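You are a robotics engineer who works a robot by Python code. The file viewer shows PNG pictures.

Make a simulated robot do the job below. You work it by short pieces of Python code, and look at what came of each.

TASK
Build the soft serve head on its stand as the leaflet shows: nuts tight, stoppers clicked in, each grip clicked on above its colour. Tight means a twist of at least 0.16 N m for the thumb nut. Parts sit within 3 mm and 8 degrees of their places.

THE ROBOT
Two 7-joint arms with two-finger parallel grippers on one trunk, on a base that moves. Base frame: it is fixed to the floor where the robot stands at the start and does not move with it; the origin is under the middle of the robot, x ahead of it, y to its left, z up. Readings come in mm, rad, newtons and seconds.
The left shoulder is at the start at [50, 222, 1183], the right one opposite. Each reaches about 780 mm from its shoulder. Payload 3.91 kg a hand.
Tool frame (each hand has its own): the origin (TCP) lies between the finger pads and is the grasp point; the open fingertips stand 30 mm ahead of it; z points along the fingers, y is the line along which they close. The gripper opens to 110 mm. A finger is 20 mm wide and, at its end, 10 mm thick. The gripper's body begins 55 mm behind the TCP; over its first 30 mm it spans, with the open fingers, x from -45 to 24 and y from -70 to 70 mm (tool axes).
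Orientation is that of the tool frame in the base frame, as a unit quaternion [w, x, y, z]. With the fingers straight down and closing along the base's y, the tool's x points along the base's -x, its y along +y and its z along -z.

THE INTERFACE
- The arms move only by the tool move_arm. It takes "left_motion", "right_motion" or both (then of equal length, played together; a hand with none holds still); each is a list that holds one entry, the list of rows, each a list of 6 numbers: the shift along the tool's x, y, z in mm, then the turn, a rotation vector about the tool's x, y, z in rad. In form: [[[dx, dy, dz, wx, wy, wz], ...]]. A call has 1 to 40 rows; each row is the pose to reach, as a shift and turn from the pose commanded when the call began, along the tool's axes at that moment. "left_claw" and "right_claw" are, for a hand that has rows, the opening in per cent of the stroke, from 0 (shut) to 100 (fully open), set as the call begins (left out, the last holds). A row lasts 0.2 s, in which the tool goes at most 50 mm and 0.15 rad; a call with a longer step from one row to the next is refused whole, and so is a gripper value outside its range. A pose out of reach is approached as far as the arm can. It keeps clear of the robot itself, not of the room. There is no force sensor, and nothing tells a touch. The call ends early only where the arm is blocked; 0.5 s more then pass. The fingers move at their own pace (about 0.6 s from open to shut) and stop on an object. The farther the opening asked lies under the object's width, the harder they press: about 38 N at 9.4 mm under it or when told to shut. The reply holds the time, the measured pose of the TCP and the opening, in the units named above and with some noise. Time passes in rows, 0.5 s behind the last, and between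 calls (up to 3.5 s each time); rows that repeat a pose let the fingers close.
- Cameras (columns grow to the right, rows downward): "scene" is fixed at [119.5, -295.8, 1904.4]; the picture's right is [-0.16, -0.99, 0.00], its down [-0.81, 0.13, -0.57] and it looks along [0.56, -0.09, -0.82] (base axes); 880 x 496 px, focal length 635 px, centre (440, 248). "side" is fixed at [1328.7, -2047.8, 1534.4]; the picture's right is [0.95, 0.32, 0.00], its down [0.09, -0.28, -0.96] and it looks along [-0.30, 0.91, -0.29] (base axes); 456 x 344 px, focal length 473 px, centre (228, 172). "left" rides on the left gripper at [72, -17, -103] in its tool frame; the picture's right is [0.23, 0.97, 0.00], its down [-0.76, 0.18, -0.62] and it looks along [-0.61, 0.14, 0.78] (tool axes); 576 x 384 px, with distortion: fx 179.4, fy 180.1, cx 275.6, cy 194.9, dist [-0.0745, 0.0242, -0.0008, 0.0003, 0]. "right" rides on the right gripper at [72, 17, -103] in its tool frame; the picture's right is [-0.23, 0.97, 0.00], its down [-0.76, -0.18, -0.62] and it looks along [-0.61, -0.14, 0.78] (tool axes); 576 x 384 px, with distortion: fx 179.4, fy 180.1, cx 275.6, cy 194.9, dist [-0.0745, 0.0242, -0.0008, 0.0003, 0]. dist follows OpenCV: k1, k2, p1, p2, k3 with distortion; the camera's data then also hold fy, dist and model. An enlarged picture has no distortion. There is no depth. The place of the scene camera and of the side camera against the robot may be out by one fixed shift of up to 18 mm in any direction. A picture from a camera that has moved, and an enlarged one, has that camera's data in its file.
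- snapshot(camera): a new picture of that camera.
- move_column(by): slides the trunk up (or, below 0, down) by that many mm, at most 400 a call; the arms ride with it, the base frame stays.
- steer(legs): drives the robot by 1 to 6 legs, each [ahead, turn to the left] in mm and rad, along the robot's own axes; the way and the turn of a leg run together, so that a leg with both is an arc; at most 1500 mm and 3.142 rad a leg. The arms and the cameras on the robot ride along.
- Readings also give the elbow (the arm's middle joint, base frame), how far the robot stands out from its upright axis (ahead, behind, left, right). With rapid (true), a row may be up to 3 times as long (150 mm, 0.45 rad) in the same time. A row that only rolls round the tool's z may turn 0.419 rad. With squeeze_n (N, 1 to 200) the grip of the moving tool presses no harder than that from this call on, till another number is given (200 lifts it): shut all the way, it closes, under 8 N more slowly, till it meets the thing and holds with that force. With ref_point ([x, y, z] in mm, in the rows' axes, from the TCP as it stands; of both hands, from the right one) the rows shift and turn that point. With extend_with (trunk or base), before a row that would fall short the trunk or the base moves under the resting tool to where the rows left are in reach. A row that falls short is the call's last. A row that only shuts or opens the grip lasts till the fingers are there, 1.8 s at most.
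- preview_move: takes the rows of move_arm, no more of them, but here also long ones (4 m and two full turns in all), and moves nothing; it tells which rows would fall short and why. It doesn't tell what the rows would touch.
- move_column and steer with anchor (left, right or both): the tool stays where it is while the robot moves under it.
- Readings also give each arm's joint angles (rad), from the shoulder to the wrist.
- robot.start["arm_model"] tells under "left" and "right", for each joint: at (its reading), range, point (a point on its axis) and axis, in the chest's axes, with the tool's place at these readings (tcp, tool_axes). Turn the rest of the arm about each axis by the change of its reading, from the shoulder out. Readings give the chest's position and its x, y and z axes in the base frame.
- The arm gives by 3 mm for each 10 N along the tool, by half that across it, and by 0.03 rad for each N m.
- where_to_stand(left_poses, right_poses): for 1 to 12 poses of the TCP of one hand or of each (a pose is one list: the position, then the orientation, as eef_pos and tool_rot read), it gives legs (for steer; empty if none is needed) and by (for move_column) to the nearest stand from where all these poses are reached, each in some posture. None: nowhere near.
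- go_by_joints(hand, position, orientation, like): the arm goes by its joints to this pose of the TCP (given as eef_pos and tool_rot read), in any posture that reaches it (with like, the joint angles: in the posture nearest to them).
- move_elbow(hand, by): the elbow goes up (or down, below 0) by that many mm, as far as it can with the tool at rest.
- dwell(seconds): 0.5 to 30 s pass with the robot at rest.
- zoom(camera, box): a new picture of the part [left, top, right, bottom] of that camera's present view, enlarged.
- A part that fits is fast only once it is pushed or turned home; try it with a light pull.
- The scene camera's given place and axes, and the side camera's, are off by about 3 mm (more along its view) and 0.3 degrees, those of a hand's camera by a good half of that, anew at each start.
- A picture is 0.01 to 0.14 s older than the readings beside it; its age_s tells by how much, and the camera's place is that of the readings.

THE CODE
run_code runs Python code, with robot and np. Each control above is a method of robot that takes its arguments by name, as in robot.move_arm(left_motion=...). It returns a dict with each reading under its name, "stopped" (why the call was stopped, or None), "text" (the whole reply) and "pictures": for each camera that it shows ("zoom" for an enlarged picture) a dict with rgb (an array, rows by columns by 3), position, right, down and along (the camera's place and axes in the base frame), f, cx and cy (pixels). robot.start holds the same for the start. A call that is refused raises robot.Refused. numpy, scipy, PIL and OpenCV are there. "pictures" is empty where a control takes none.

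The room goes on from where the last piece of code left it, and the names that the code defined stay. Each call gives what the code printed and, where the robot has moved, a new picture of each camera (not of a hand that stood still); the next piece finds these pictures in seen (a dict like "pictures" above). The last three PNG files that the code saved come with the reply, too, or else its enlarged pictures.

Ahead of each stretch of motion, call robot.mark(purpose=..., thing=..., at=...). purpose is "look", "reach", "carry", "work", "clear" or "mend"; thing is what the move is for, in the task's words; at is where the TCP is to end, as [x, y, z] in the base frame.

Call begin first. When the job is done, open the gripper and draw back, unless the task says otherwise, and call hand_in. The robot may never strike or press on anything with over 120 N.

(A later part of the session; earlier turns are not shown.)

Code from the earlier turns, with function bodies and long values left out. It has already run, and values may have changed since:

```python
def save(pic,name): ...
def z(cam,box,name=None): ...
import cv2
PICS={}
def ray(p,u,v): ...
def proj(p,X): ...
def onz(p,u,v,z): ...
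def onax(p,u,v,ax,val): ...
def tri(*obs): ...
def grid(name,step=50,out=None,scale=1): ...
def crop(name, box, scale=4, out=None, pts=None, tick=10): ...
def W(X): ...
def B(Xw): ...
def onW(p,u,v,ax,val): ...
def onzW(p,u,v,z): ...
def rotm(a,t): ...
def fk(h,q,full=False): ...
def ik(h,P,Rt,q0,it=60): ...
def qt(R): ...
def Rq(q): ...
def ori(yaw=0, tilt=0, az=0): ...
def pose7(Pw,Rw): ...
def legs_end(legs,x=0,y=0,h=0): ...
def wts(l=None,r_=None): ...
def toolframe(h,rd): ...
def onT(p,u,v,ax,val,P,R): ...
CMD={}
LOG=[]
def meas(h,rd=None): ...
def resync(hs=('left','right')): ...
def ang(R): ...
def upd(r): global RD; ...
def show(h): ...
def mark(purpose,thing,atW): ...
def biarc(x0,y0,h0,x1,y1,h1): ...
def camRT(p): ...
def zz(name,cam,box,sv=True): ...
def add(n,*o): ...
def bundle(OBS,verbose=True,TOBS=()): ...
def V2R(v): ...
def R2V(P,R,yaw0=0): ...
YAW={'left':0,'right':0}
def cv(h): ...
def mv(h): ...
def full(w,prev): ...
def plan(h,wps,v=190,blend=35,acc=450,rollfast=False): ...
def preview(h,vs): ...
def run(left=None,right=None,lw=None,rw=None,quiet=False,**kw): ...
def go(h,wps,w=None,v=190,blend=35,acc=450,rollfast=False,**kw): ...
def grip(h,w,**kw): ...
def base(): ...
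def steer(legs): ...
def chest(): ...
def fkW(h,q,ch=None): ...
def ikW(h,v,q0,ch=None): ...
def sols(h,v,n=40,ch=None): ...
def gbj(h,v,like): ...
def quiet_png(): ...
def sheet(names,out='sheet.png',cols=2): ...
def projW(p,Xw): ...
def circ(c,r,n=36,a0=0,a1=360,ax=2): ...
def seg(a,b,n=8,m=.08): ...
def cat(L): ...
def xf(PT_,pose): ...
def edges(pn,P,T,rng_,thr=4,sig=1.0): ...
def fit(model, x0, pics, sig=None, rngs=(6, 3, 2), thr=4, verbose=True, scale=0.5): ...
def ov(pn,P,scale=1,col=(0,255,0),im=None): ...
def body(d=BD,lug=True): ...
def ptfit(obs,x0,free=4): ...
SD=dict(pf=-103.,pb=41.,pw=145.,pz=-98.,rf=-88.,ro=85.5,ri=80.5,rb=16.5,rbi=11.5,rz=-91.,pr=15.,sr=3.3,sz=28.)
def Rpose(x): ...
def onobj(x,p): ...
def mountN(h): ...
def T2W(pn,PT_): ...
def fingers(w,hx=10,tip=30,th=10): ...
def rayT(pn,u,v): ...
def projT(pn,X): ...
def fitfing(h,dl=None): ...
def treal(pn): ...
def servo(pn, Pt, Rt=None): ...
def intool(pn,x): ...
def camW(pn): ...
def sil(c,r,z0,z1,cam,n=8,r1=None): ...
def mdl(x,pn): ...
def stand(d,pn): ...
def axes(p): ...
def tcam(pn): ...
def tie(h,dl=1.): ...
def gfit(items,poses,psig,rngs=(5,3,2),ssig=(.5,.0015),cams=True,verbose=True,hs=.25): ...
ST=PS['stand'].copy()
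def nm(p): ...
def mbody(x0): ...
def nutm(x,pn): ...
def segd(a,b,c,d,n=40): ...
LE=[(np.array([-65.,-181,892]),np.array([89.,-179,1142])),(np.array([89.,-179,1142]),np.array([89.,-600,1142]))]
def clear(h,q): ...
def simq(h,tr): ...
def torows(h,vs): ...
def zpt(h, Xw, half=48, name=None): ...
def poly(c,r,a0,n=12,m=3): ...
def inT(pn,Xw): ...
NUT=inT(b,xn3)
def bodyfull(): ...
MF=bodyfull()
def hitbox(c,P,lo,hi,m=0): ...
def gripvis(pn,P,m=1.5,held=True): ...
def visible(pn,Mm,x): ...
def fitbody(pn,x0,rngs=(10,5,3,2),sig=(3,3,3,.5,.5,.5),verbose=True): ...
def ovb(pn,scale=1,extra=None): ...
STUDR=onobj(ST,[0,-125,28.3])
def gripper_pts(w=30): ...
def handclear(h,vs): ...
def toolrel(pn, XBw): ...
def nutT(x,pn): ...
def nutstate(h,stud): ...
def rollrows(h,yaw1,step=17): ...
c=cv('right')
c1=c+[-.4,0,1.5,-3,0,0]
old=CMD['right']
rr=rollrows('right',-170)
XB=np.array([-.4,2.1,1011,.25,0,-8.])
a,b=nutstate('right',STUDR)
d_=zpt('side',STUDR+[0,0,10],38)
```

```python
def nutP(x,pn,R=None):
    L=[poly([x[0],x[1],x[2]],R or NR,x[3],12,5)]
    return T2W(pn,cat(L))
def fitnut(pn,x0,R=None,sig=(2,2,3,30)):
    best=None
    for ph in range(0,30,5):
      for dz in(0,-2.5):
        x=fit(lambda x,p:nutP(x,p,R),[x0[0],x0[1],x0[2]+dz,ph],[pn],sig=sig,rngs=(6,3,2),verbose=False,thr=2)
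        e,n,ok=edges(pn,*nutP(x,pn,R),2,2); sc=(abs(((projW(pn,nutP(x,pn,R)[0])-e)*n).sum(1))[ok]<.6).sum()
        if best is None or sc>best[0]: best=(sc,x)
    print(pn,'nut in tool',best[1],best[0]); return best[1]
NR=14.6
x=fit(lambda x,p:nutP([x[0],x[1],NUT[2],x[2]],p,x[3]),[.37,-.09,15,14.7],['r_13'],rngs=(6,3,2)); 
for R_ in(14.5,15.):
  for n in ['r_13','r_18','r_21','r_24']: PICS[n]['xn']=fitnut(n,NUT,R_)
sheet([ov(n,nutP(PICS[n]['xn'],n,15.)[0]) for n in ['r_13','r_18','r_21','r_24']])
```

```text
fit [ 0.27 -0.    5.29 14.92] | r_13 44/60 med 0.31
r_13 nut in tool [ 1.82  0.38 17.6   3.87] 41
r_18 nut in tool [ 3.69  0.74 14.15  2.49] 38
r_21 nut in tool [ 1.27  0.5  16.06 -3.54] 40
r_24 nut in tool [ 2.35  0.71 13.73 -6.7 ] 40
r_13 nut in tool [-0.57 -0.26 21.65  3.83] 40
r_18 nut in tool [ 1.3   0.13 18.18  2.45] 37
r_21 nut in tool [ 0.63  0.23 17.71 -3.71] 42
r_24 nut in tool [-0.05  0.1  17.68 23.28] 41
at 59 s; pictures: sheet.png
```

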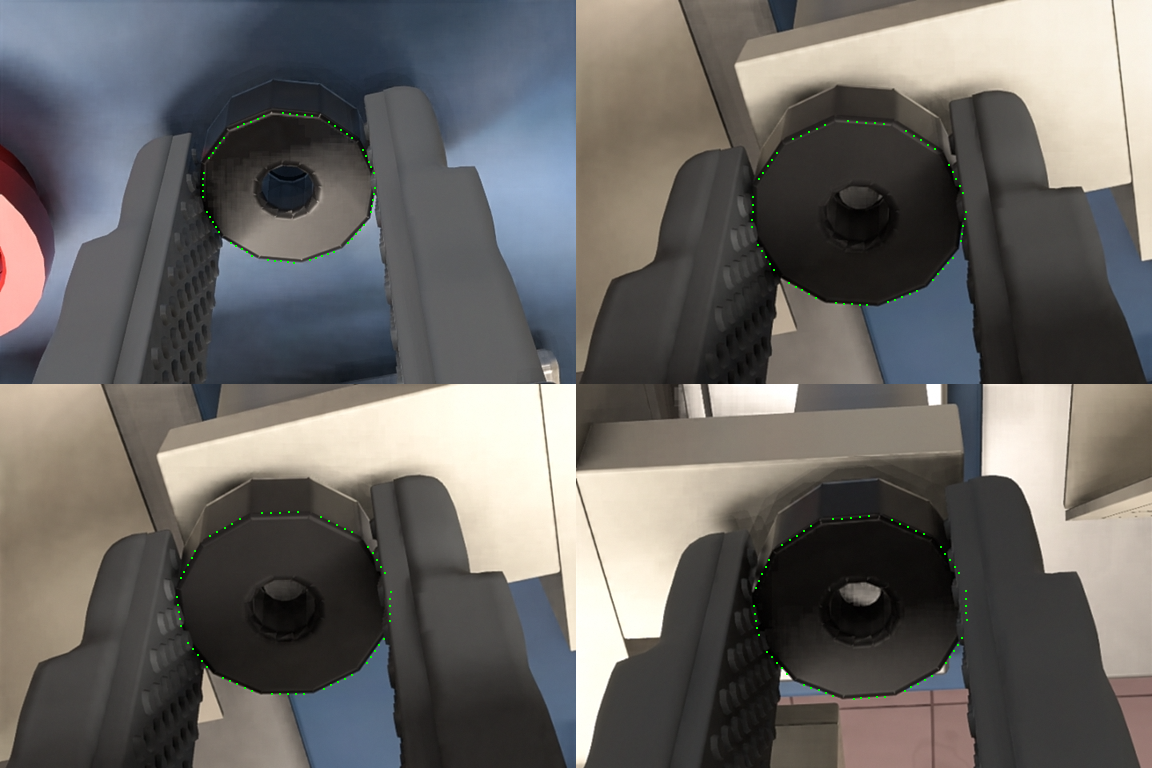

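```python
zz('lf_a','right',[230,0,576,231],sv=False)
E=np.array([LE[0][0]+(LE[0][1]-LE[0][0])*t for t in np.linspace(0,.9,40)])
E2=np.array([LE[0][0]+(LE[0][1]-LE[0][0])*t for t in np.linspace(0,1,40)])
zz('lf_b','scene',[520,215,660,320],sv=False); zz('lf_c','side',[140,120,216,177],sv=False)
sheet([ov('lf_a',E),ov('lf_b',E2),ov('r7',E2),ov('lf_c',E2)])
```

```text
at 59 s; pictures: sheet.png
```

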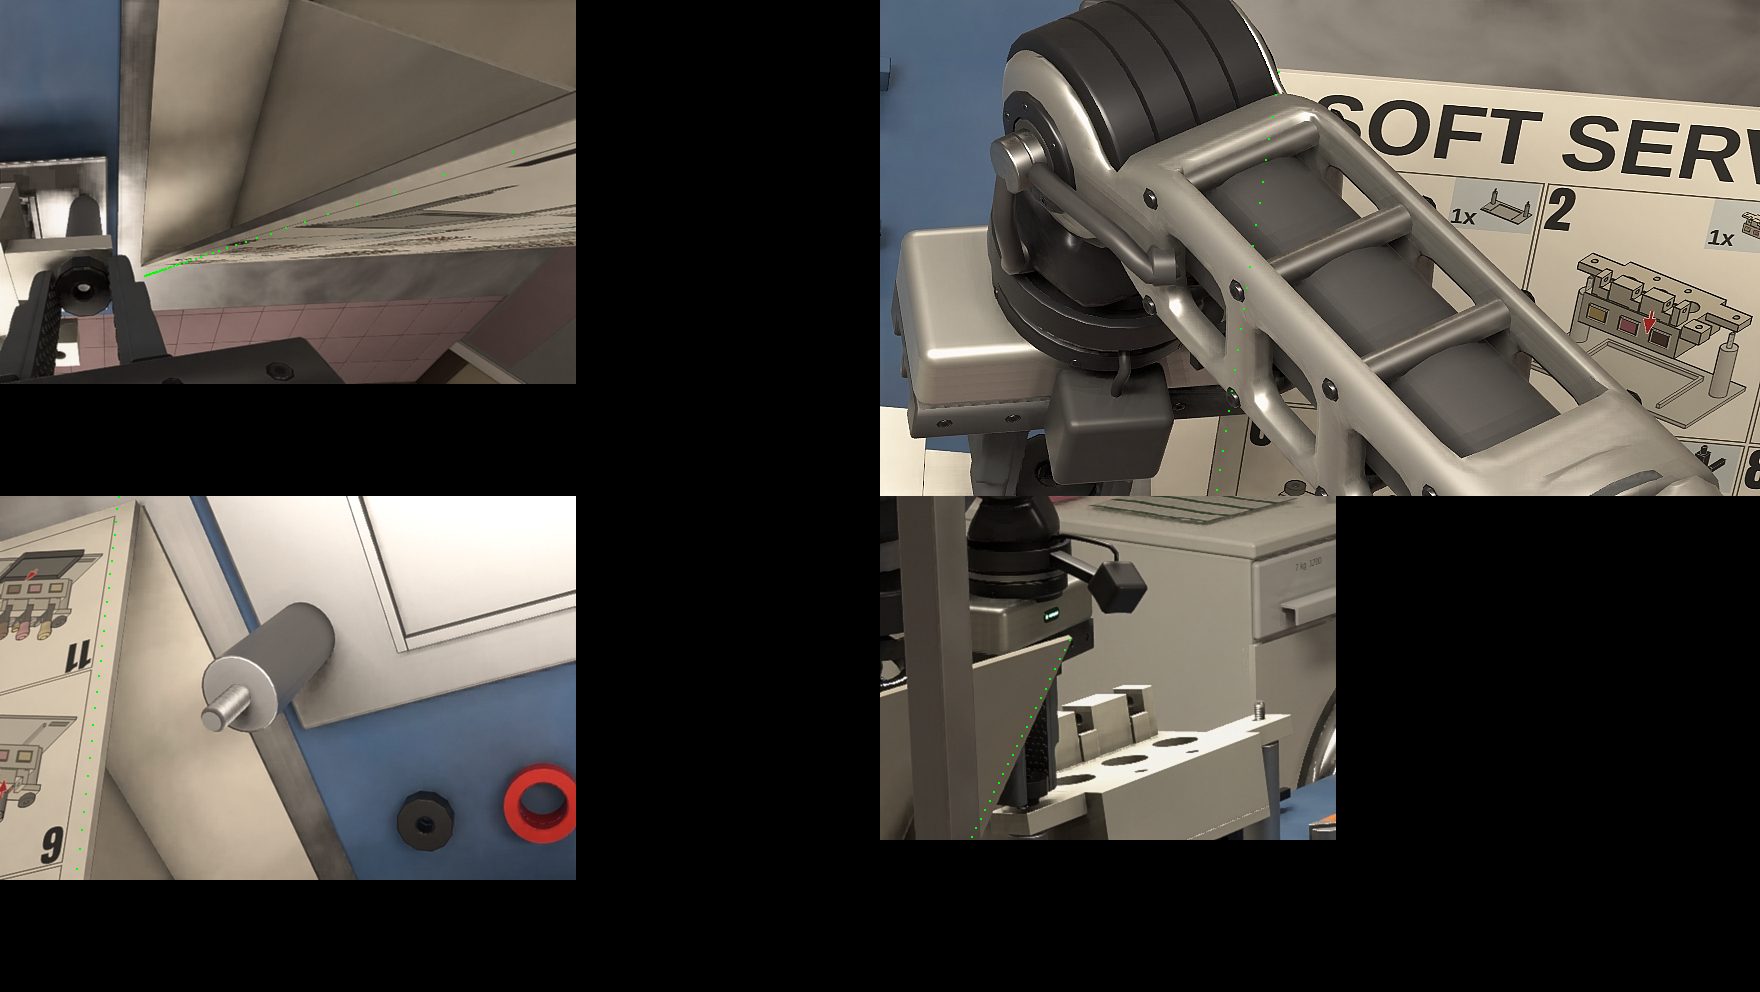

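```python
def line_from(pairs):
    Ns=[];ds=[]
    for pn,a_,b_ in pairs:
        c,d1=ray(pn,*a_);_,d2=ray(pn,*b_);n=np.cross(d1,d2);n/=np.linalg.norm(n);Ns.append(n);ds.append(n@c)
    Ns=np.array(Ns);ds=np.array(ds)
    return [W(np.r_[np.linalg.lstsq(Ns[:,:2],ds-Ns[:,2]*zq,rcond=None)[0],zq]) for zq in(892,1000,1100,1142)]
print(line_from([('r7',(134,10),(84,384)),('lf_a',(152,267),(576,112)),('s0_scene',(581,230),(558,393))]))
print('TL',W(tri(('s0_scene',581,230),('lf_c',191,141))[0]))
cb=W(tri(('lf_b',230,425),('lf_c',238,92))[0]); print('camera box',inT(b,cb))
print('low corner',inT(b,onW('lf_c',243,118,1,cb[1])),'outer',inT(b,onW('lf_c',266,95,1,cb[1])))
```

```text
[array([ -55.97, -182.98,  892.  ]), array([   7.14, -181.26, 1000.  ]), array([  65.57, -179.66, 1100.  ]), array([  90.11, -178.99, 1142.  ])]
TL [  89.   -178.15 1143.01]
camera box [  5.47 -22.34 -82.56]
low corner [ 65.71 -11.64 -90.13] outer [  83.89   -8.38 -106.57]
at 59 s; pictures: none, as the robot has not moved
```

```python
def nuttop(a,b,stud,xn0=None,verbose=True):
    # height of the nut's top over the post, from the ray through its centre and the stud's axis
    xn=fitnut(b,xn0 if xn0 is not None else [0,0,18.5],14.9,sig=(1,1,1,30)); PICS[b]['xn']=xn
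    P,R=tcam(b); X=P+R@xn[:3]; c=camW(b); d=X-c
    x=PICS[a]['xb']; s=np.sign(stud[1]); ear=onobj(x,[0,125*s,0]); t=((ear[:2]-c[:2])@d[:2])/(d[:2]@d[:2]); Y=c+t*d
    print('nut top over ear %.2f (side miss %.2f)  head pitch %.2f roll %.2f  nut angle in hand %.1f'%(Y[2]-ear[2],np.cross(d[:2]/np.linalg.norm(d[:2]),ear[:2]-Y[:2]),x[5],x[4],xn[3]%30),'tool z',inT(b,Y)[2].round(2))
    return Y[2]-ear[2]
for a_,b_ in(('r_17','r_18'),('r_20','r_21'),('r_23','r_24')): nuttop(a_,b_,STUDR)
run(right=rollrows('right',-312))
a,b=nutstate('right',STUDR); nuttop(a,b,STUDR); d_=zpt('side',STUDR+[0,0,10],38)
sheet([ovb(a),ov(b,nutP(PICS[b]['xn'],b,14.9)[0]),d_])
```

```text
r_18 nut in tool [ 1.7   0.24 17.48 31.83] 37
nut top over ear 22.60 (side miss 0.42)  head pitch -8.04 roll -0.12  nut angle in hand 1.8 tool z 18.83
r_21 nut in tool [-0.75  0.   19.38 26.18] 39
nut top over ear 22.45 (side miss 0.13)  head pitch -7.99 roll -0.11  nut angle in hand 26.2 tool z 16.47
r_24 nut in tool [ 0.41  0.22 16.91 -6.66] 41
nut top over ear 18.52 (side miss -0.54)  head pitch -8.04 roll 0.21  nut angle in hand 23.3 tool z 19.64
right W [   1.04 -123.69 1048.9 ] err [-0.04 -0.14  1.9 ] rot err(deg) [-0.14 -0.22  0.3 ] w 27.0 q [ 2.16  0.36 -2.27  1.51 -0.96  1.21  2.79] elb [-247. -237. 1328.] chest z 1182.1 t 61.0
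fit [  -1.03    1.58 1011.67    0.02   -0.03   -8.15] | r_26 154/184 med 0.18
tcam [   0.02 -123.9  1048.64] cmd [   1.08 -123.55 1047.   -312.  ] nut base - stud top [-0.87 -0.92 -9.76] tool above head 36.967364326616575
r_27 nut in tool [ 0.91  0.32 16.21 22.91] 38
nut top over ear 20.13 (side miss 0.97)  head pitch -8.15 roll -0.03  nut angle in hand 22.9 tool z 16.76
at 61 s; pictures: scene, right, side, sheet.png
```

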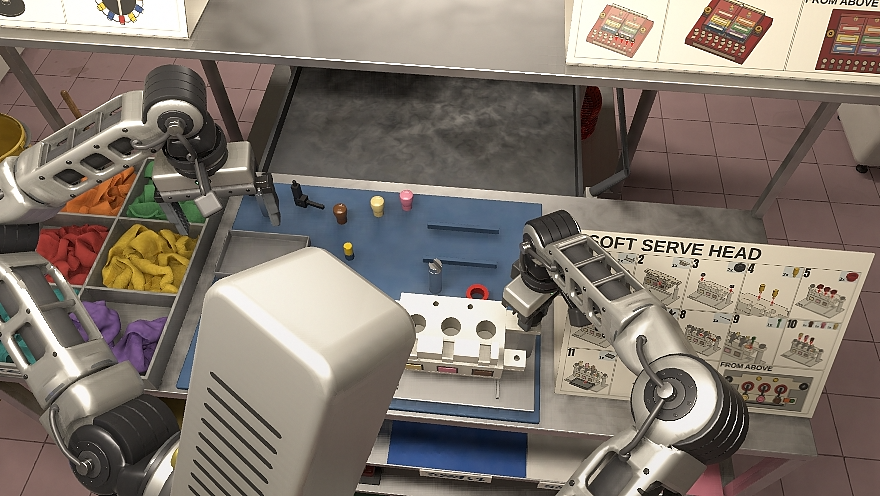

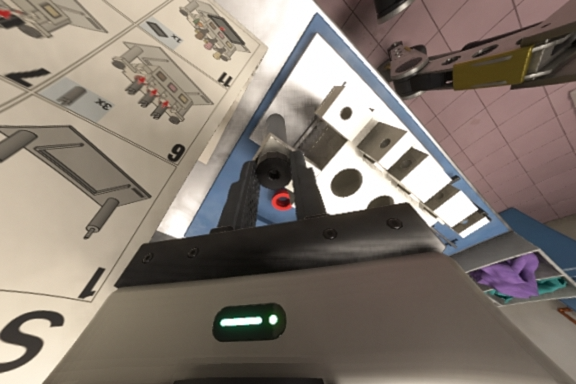

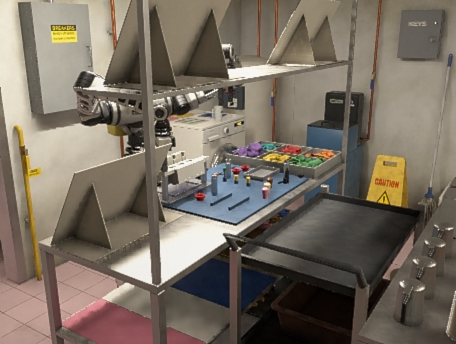

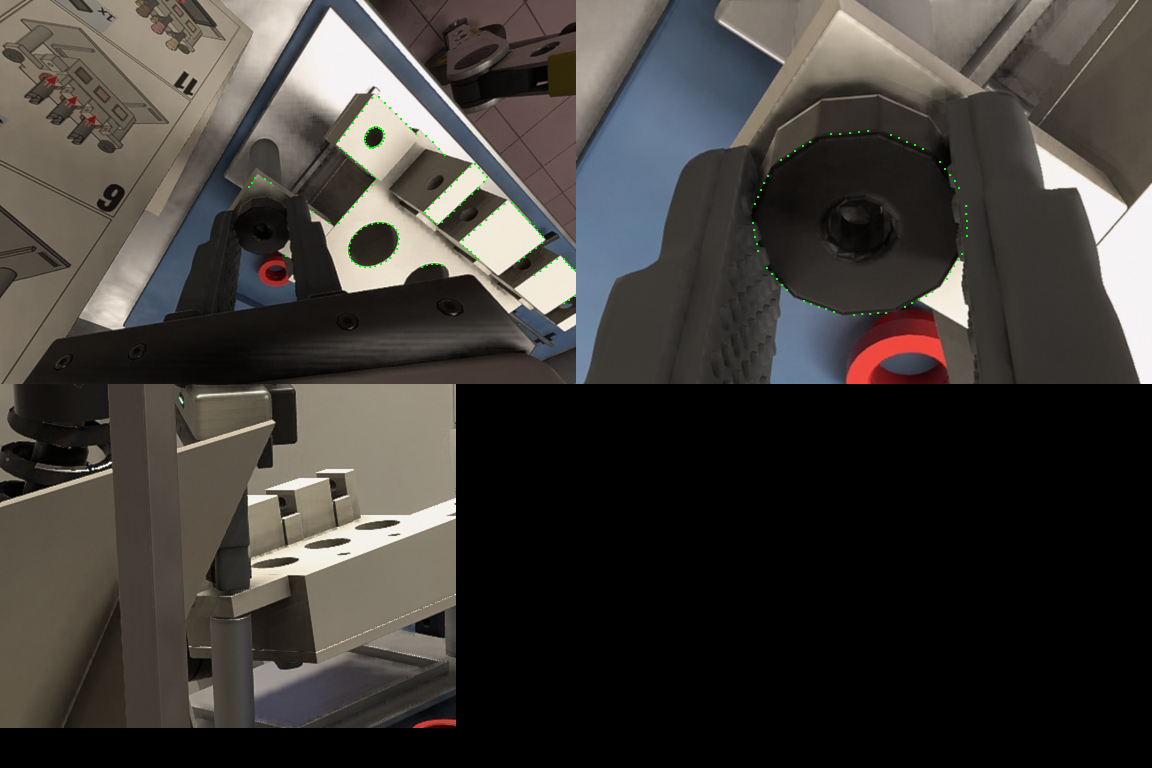

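```python
def rollfrom(c,yaw1,step=21):
    n=int(np.ceil(abs(yaw1-c[3])/step))+1
    w=np.ones(n); w[0]=w[-1]=.5; s=np.cumsum(w)/w.sum()
    return [np.r_[c[:3],c[3]+(yaw1-c[3])*t,c[4:]] for t in s]
def stroke(h,y0,y1,dzup,dzdown,sq=20,wopen=40):
    c=cv(h); c1=c+[0,0,dzup,0,0,0]
    run(**{h:[c,c1]+rollfrom(c1,y0),h[0]+'w':wopen},quiet=True)
    c=cv(h); c1=c+[0,0,-dzdown,0,0,0]
    run(**{h:[c,c1]+rollfrom(c1,y1),h[0]+'w':0},squeeze_n=sq)
stroke('right',10,-312,3.5,2.5)
print(LOG[-2]['right_joint angles'],LOG[-2]['right_eef_pos'],LOG[-2]['right_width'])
a,b=nutstate('right',STUDR); nuttop(a,b,STUDR); d_=zpt('side',STUDR+[0,0,10],38)
sheet([ovb(a),ov(b,nutP(PICS[b]['xn'],b,14.9)[0]),d_])
```

```text
right W [   0.73 -123.67 1048.1 ] err [-0.35 -0.12  0.1 ] rot err(deg) [-0.23 -0.28 -0.39] w 27.1 q [ 2.14  0.37 -2.24  1.51 -0.99  1.22  2.81] elb [-248. -242. 1326.] chest z 1183.3 t 70.3
[1.808, 0.508, -1.726, 1.506, -1.36, 1.545, -2.69] [567.7, -501.5, 1050.2] 40.3
fit [   0.93    2.22 1011.3    -0.02    0.06   -8.13] | r_29 156/189 med 0.16
tcam [   1.53 -123.61 1047.87] cmd [   1.08 -123.55 1048.   -312.  ] nut base - stud top [  0.69  -0.59 -10.53] tool above head 36.57518713657066
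r_30 nut in tool [ 0.27  0.19 17.2   7.55] 27
nut top over ear 19.26 (side miss 1.02)  head pitch -8.13 roll 0.06  nut angle in hand 7.5 tool z 17.45
at 70 s; pictures: scene, side, sheet.png
```

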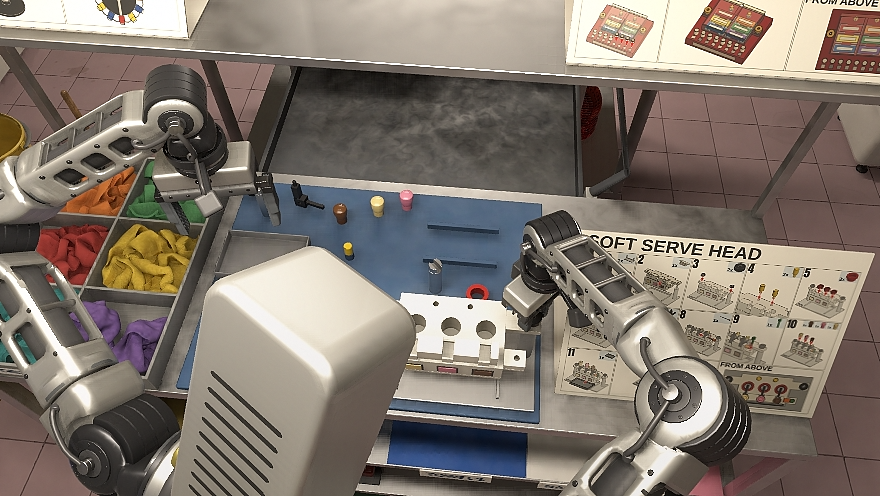

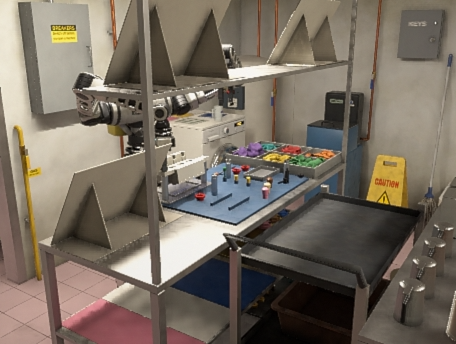

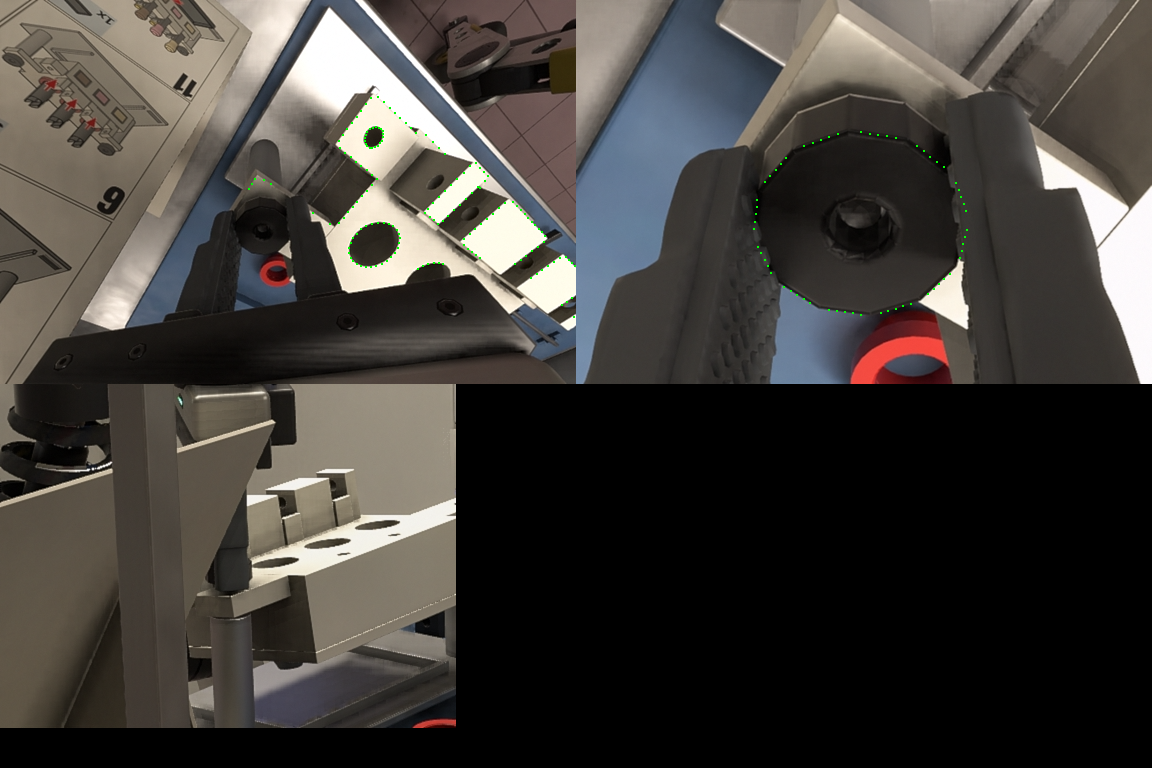

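```python
def boost(n,box,sc=5,g=.5):
    l,t,r,b_=box; im=PICS[n]['rgb'][t:b_,l:r].astype(float)/255; im=np.clip(im*1.6,0,1)**g
    return cv2.resize((im*255).astype(np.uint8),None,fx=sc,fy=sc,interpolation=cv2.INTER_CUBIC)
sheet([boost(n,(230,165,340,275),4) for n in ['r_18','r_21','r_24','r_27','r_30']],cols=3)
```

```text
at 70 s; pictures: sheet.png
```

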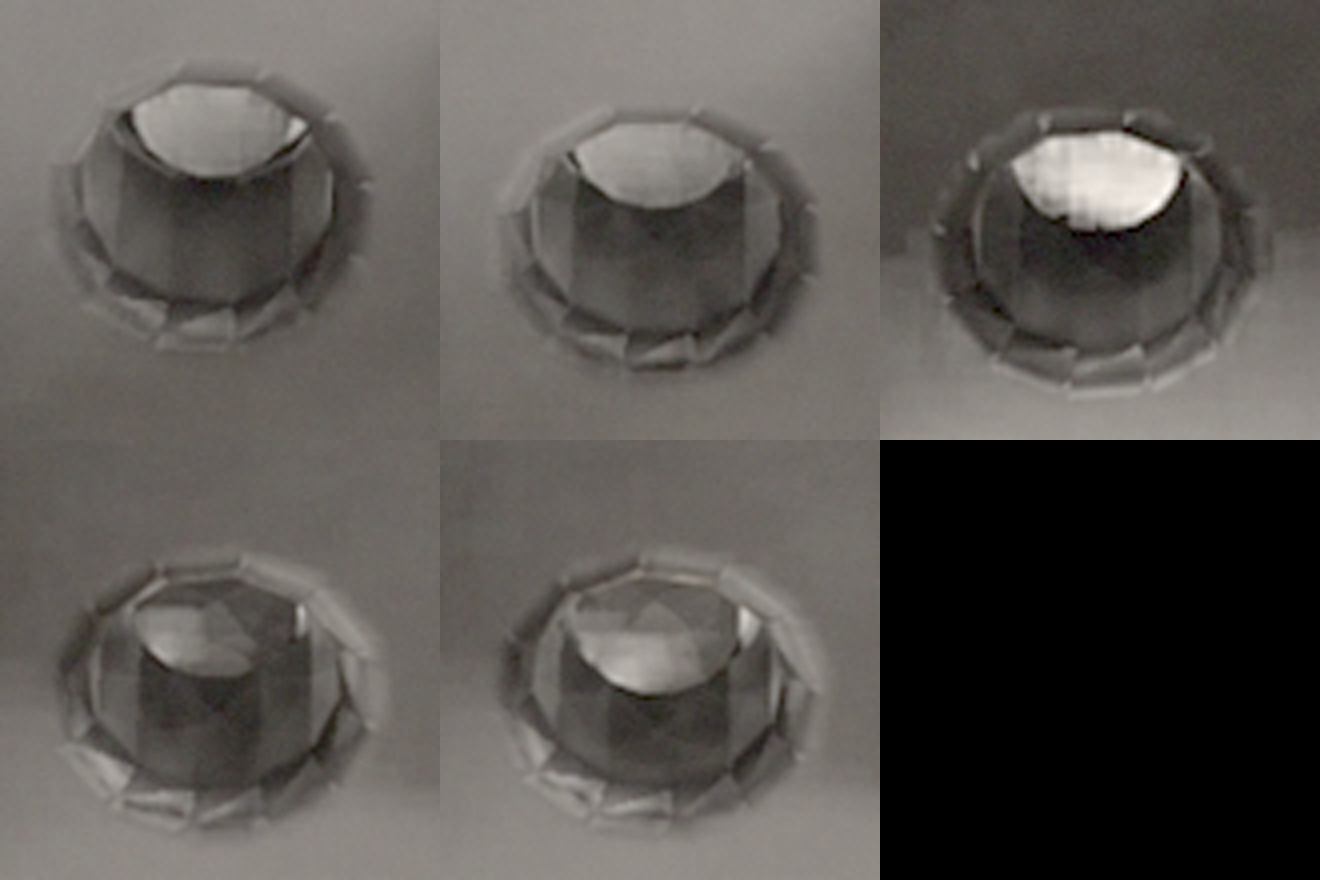

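```python
stroke('right',18,-314,.5,1.8)
stroke('right',18,-314,.5,1.8)
XB=np.array([-.4,2.1,1010,.25,0,-4.])
a,b=nutstate('right',STUDR); nuttop(a,b,STUDR); d_=zpt('side',STUDR+[0,0,10],38)
sheet([ovb(a),b,d_,boost(b,(230,165,340,275),3)])
```

```text
right W [   0.08 -124.36 1046.3 ] err [-1.   -0.81 -0.4 ] rot err(deg) [-0.41  0.02 -0.42] w 27.0 q [ 2.14  0.37 -2.25  1.51 -0.98  1.23  2.85] elb [-249. -241. 1326.] chest z 1183.2 t 79.6
right W [   0.95 -124.13 1046.3 ] err [-0.13 -0.58  0.9 ] rot err(deg) [-0.2  -0.12 -0.31] w 28.8 q [ 2.12  0.38 -2.22  1.51 -1.01  1.23  2.86] elb [-249. -245. 1319.] chest z 1183.5 t 88.7
fit [   0.88    1.86 1009.48    0.11   -0.04   -2.12] | r_32 147/188 med 0.18
tcam [   0.3  -123.89 1045.01] cmd [   1.08 -123.55 1045.4  -314.  ] nut base - stud top [ -0.58  -0.88 -13.39] tool above head 35.528538913166244
r_33 nut in tool [ 0.27  0.3  16.38 22.84] 49
nut top over ear 16.88 (side miss 0.08)  head pitch -2.12 roll -0.04  nut angle in hand 22.8 tool z 18.57
at 89 s; pictures: scene, side, sheet.png
```

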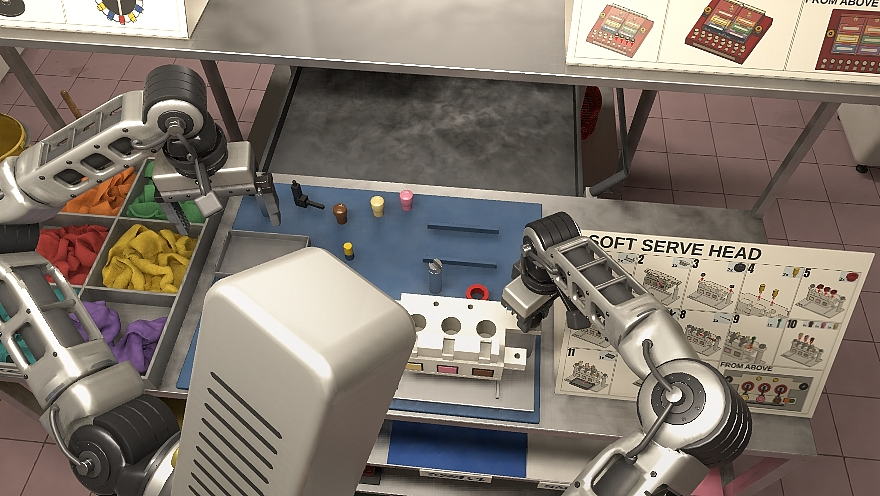

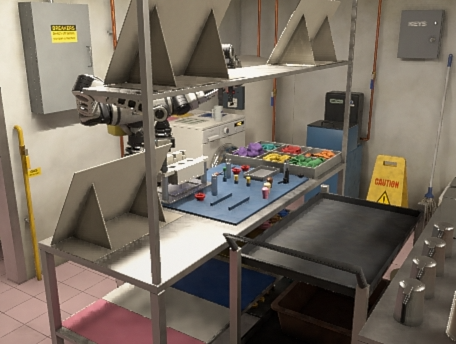

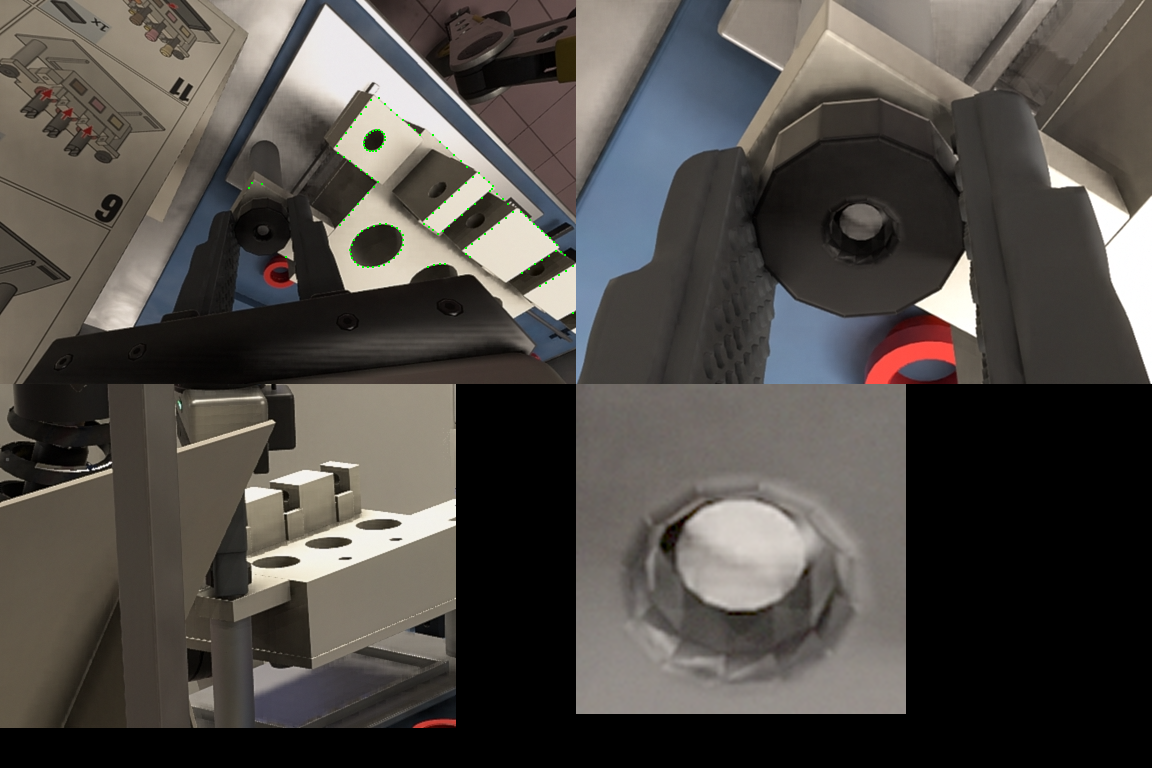

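```python
def nutangle(h,x0=[0,0,17.5]):
    b=nm(h[0]); zz(b,h,[225,135,325,202],sv=False); xn=fitnut(b,x0,14.9,sig=(1,1,1,30)); PICS[b]['xn']=xn
    P,R=tcam(b); yw=R2V(P,R,YAW[h])[3]; print('  in hand %.1f  in world %.1f  yaw lag %.2f'%(xn[3]%30,(yw-xn[3])%30,yw-cv(h)[3])); return b
stroke('right',18,-200,.5,1.3)
XB=np.array([.2,2,1009,.25,0,0.])
a,b=nutstate('right',STUDR); b1=nutangle('right')
run(right=rollrows('right',-245,12)); b2=nutangle('right')
sheet([ovb(a),b1,b2,boost(b2,(230,165,340,275),3)])
```

```text
right W [   0.9  -124.34 1044.1 ] err [-0.17 -0.8  -0.5 ] rot err(deg) [-0.13 -0.34 -0.44] w 28.4 q [ 1.96  0.46 -1.97  1.51 -1.22  1.38  0.95] elb [-245. -267. 1285.] chest z 1185.1 t 97.0
fit [   2.72    0.91 1009.22    0.06   -0.13   -0.31] | r_35 114/116 med 0.15
tcam [   2.2  -123.66 1043.43] cmd [   1.08 -123.55 1044.6  -200.  ] nut base - stud top [  1.9   -0.44 -14.97] tool above head 34.205927135771276
r_37 nut in tool [-1.1  -0.16 18.28 -4.  ] 40
  in hand 26.0  in world 13.6  yaw lag -0.37
right W [   0.89 -123.52 1044.6 ] err [-0.18  0.03 -0.  ] rot err(deg) [ 0.01 -0.26  0.23] w 29.1 q [ 2.02  0.44 -2.07  1.51 -1.14  1.32  1.7 ] elb [-248. -260. 1299.] chest z 1182.0 t 98.4
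r_38 nut in tool [-0.55 -0.37 19.4  16.26] 35
  in hand 16.3  in world 9.0  yaw lag 0.22
at 98 s; pictures: scene, right, side, sheet.png
```

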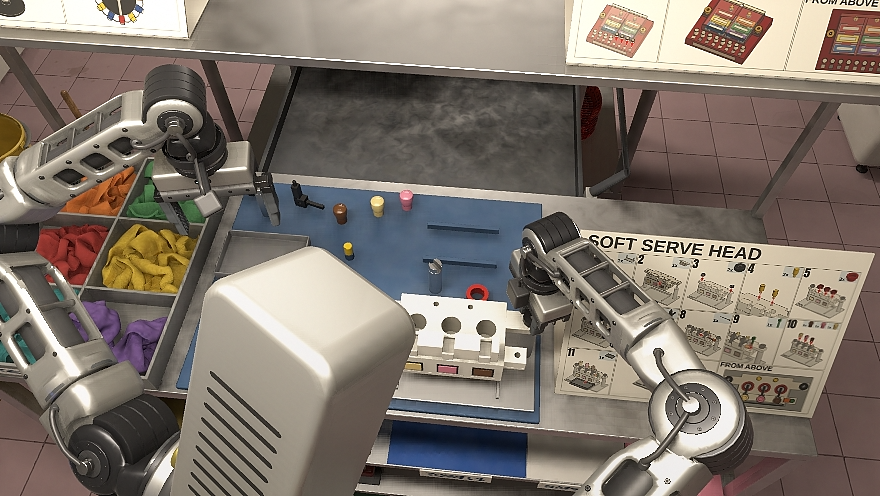

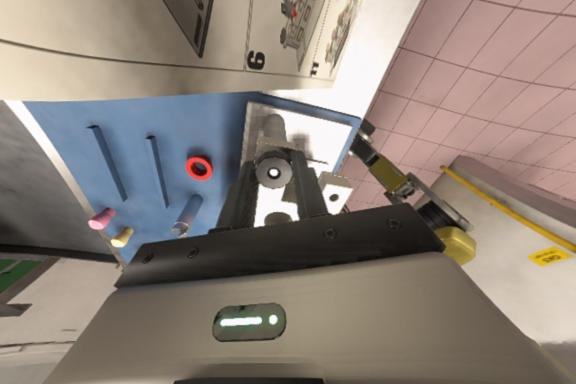

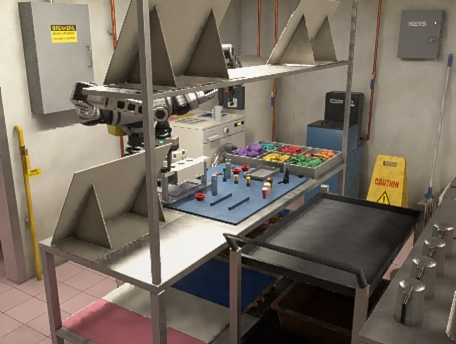

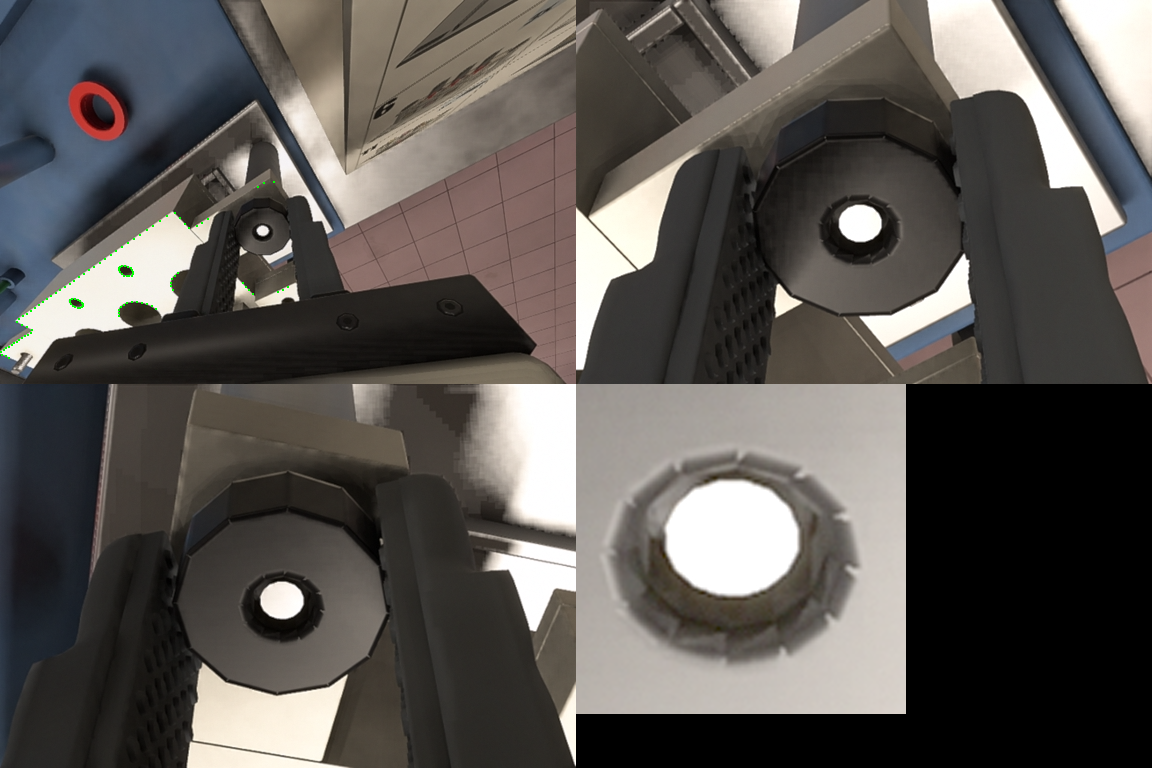

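```python
run(right=rollrows('right',-267,8)); b3=nutangle('right')
print([ (l['right_joint angles'][6],l['right_width']) for l in LOG[-3:]])
zz('s9','scene',[400,285,555,415],sv=False)
XB=fit(lambda x,pn:xf(visible(pn,MF,XB),x),XB,['s9'],rngs=(6,3,2),sig=[1,1,1,.3,.3,2])
print(fit(lambda x,pn:xf(stand(SD,pn),x),ST,['s9'],rngs=(4,2),sig=[1,1,.01,.3,.01,.01]),ST)
sheet([b3,'s9'])
```

```text
right W [   1.21 -123.54 1044.5 ] err [ 0.13  0.01 -0.1 ] rot err(deg) [-0.11 -0.35 -0.25] w 27.4 q [ 2.05  0.43 -2.1   1.51 -1.11  1.3   2.08] elb [-249. -257. 1304.] chest z 1182.0 t 99.7
r_39 nut in tool [-0.65 -0.12 19.2  -5.96] 35
  in hand 24.0  in world 8.6  yaw lag -0.32
[(0.953, 28.4), (1.702, 29.1), (2.084, 27.4)]
fit [   1.13    1.74 1009.26    0.19   -0.03   -0.08] | s9 313/421 med 0.20
fit [  0.1    1.53 994.9    0.01   0.    -0.  ] | s9 27/152 med 0.43
[  0.1    1.53 994.9    0.01   0.    -0.  ] [  0.35   1.55 994.9    0.24   0.     0.  ]
at 100 s; pictures: scene, right, side, sheet.png
```

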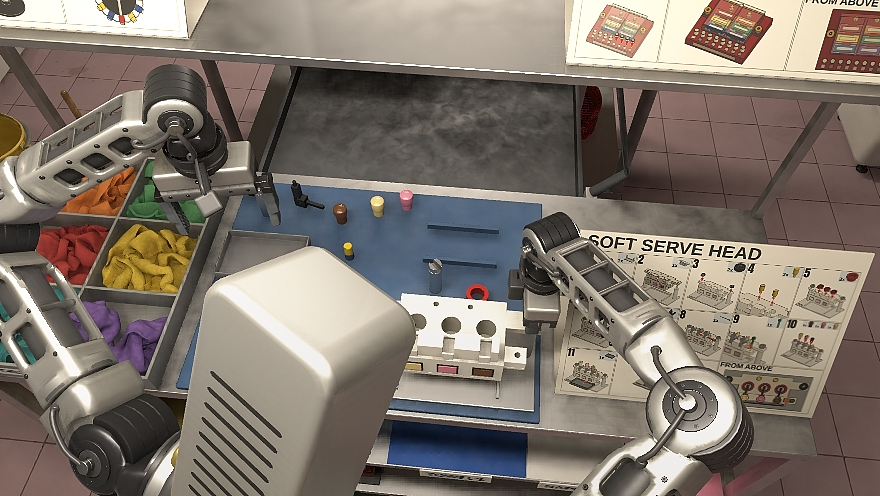

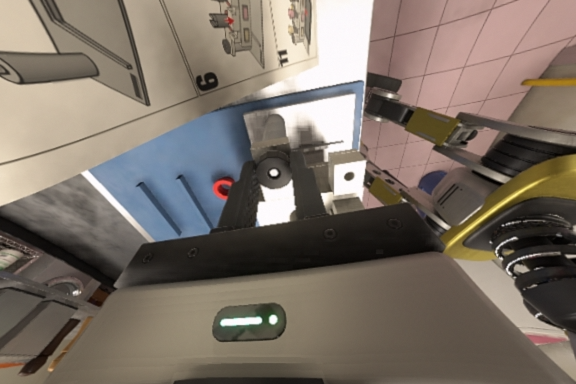

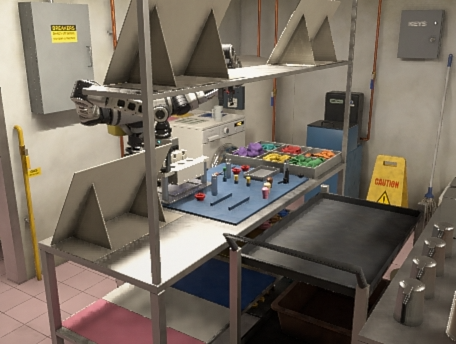

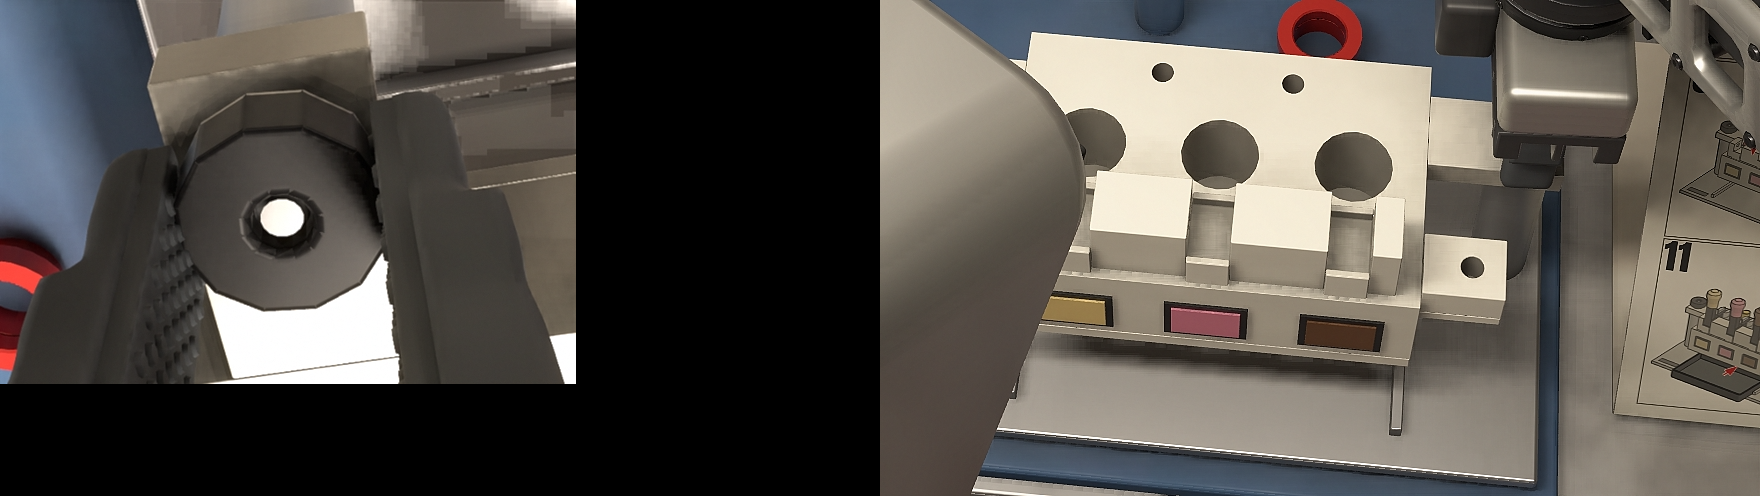

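```python
c=cv('right'); run(right=[c,c]+rollfrom(c,-302,9),rw=0,squeeze_n=30); b4=nutangle('right')
# left nut and its neighbours, from the scene and left cameras
zz('s10','scene',[225,160,345,230],sv=False); l_=zpt('left',[290,420,930],60); zz('sd9','side',[250,150,326,207],sv=False)
sheet([b4,'s3',l_,'sd9'])
```

```text
right W [   1.25 -123.32 1044.5 ] err [ 0.18  0.23 -0.1 ] rot err(deg) [-0.02 -0.16  1.4 ] w 28.0 q [ 2.09  0.4  -2.17  1.51 -1.05  1.26  2.64] elb [-248. -249. 1311.] chest z 1182.0 t 101.4
r_40 nut in tool [-1.08 -0.1  18.7  13.7 ] 40
  in hand 13.7  in world 15.6  yaw lag 1.28
at 101 s; pictures: scene, right, side, sheet.png
```

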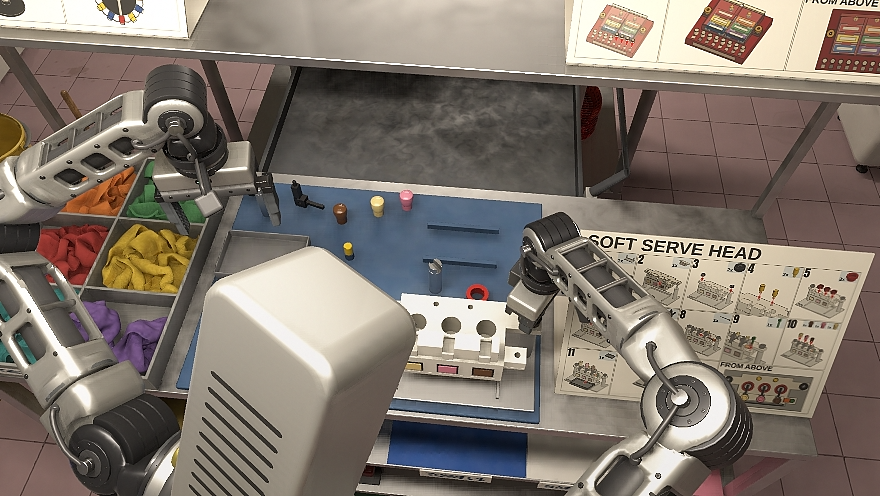

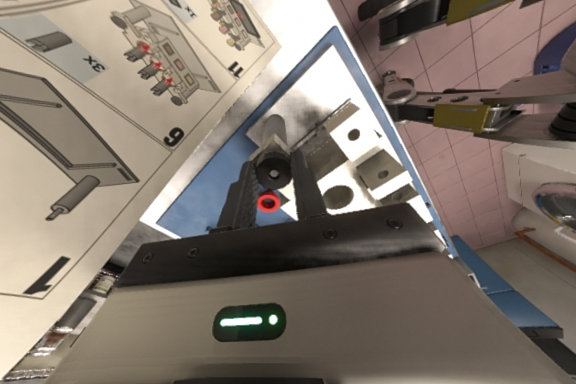

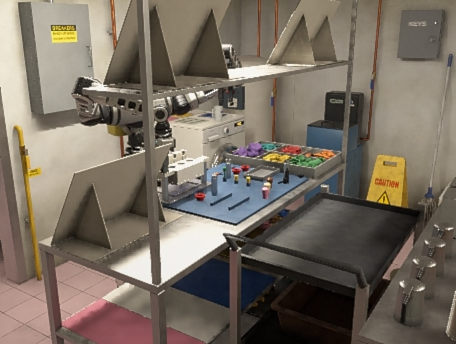

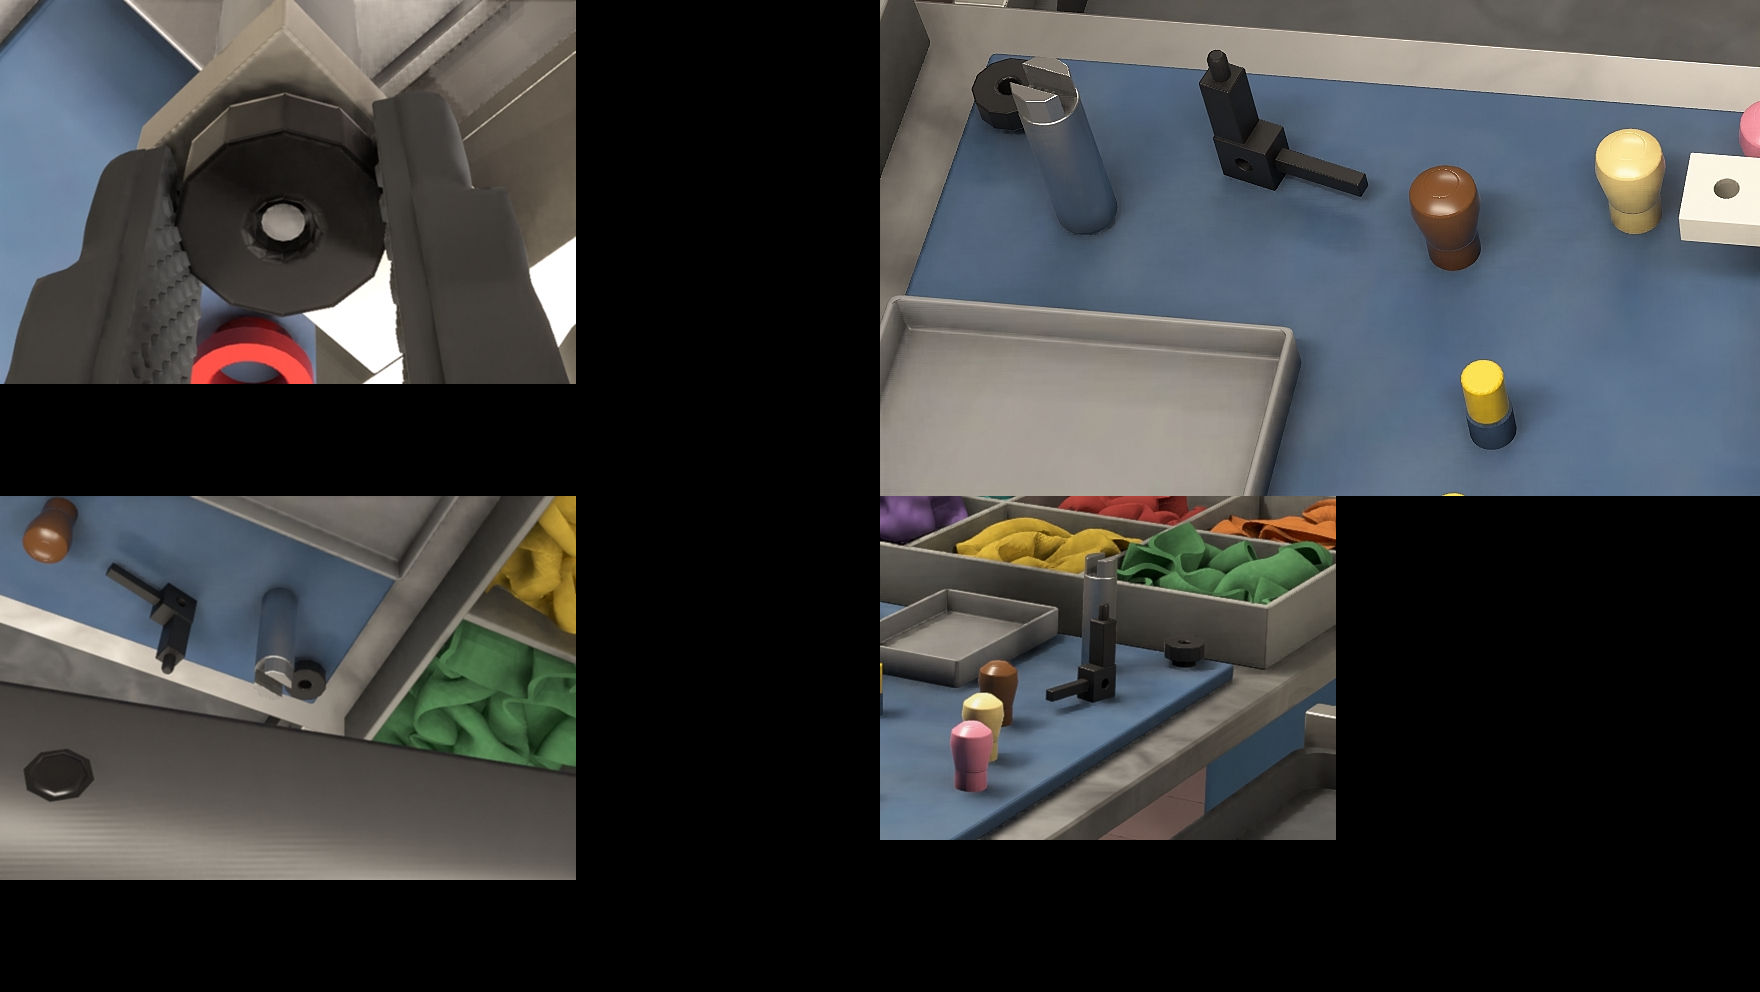

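```python
print('bin top corner',W(tri(('s0_scene',233,165),('sd9',387,109))[0]),'bottom',onzW('sd9',387,171,886))
zb=W(tri(('s0_scene',233,165),('sd9',387,109))[0])[2]
print([onzW('s0_scene',*uv,zb) for uv in[(233,165),(197,280),(159,391)]], onzW('sg',459,325,zb))
xnl=fit(nutm,[305,437.3,907,14.4,5.46],['s3','sd9',l_],sig=[3,3,.3,.1,.1],rngs=(8,4,2))
def pist(x,pn,full=True):
    cam=camW(pn); L=[sil(x[:2],x[3],x[2]-75,x[2]-18,cam,14)]
    return cat(L)
xpc=fit(pist,[256,394,975,12.5],['s3','sd9',l_],sig=[3,3,.01,1],rngs=(8,4,2))
sheet([ov(n,np.r_[nutm(xnl,n)[0],pist(xpc,n)[0]]) for n in['s3','sd9',l_]])
```

```text
bin top corner [346.39 485.32 927.93] bottom [355.27 476.66 886.  ]
[array([342.34, 482.42, 927.93]), array([ 66.86, 467.29, 927.93]), array([-143.16,  460.99,  927.93])] [348.24 491.52 927.93]
fit [305.51 436.91 907.17  14.94   4.42] | s3 24/52 med 0.68; sd9 28/52 med 0.38; l_41 32/52 med 0.73
fit [256.09 394.46 975.    12.02] | s3 23/28 med 0.25; sd9 22/28 med 0.33; l_41 19/28 med 0.61
at 101 s; pictures: sheet.png
```

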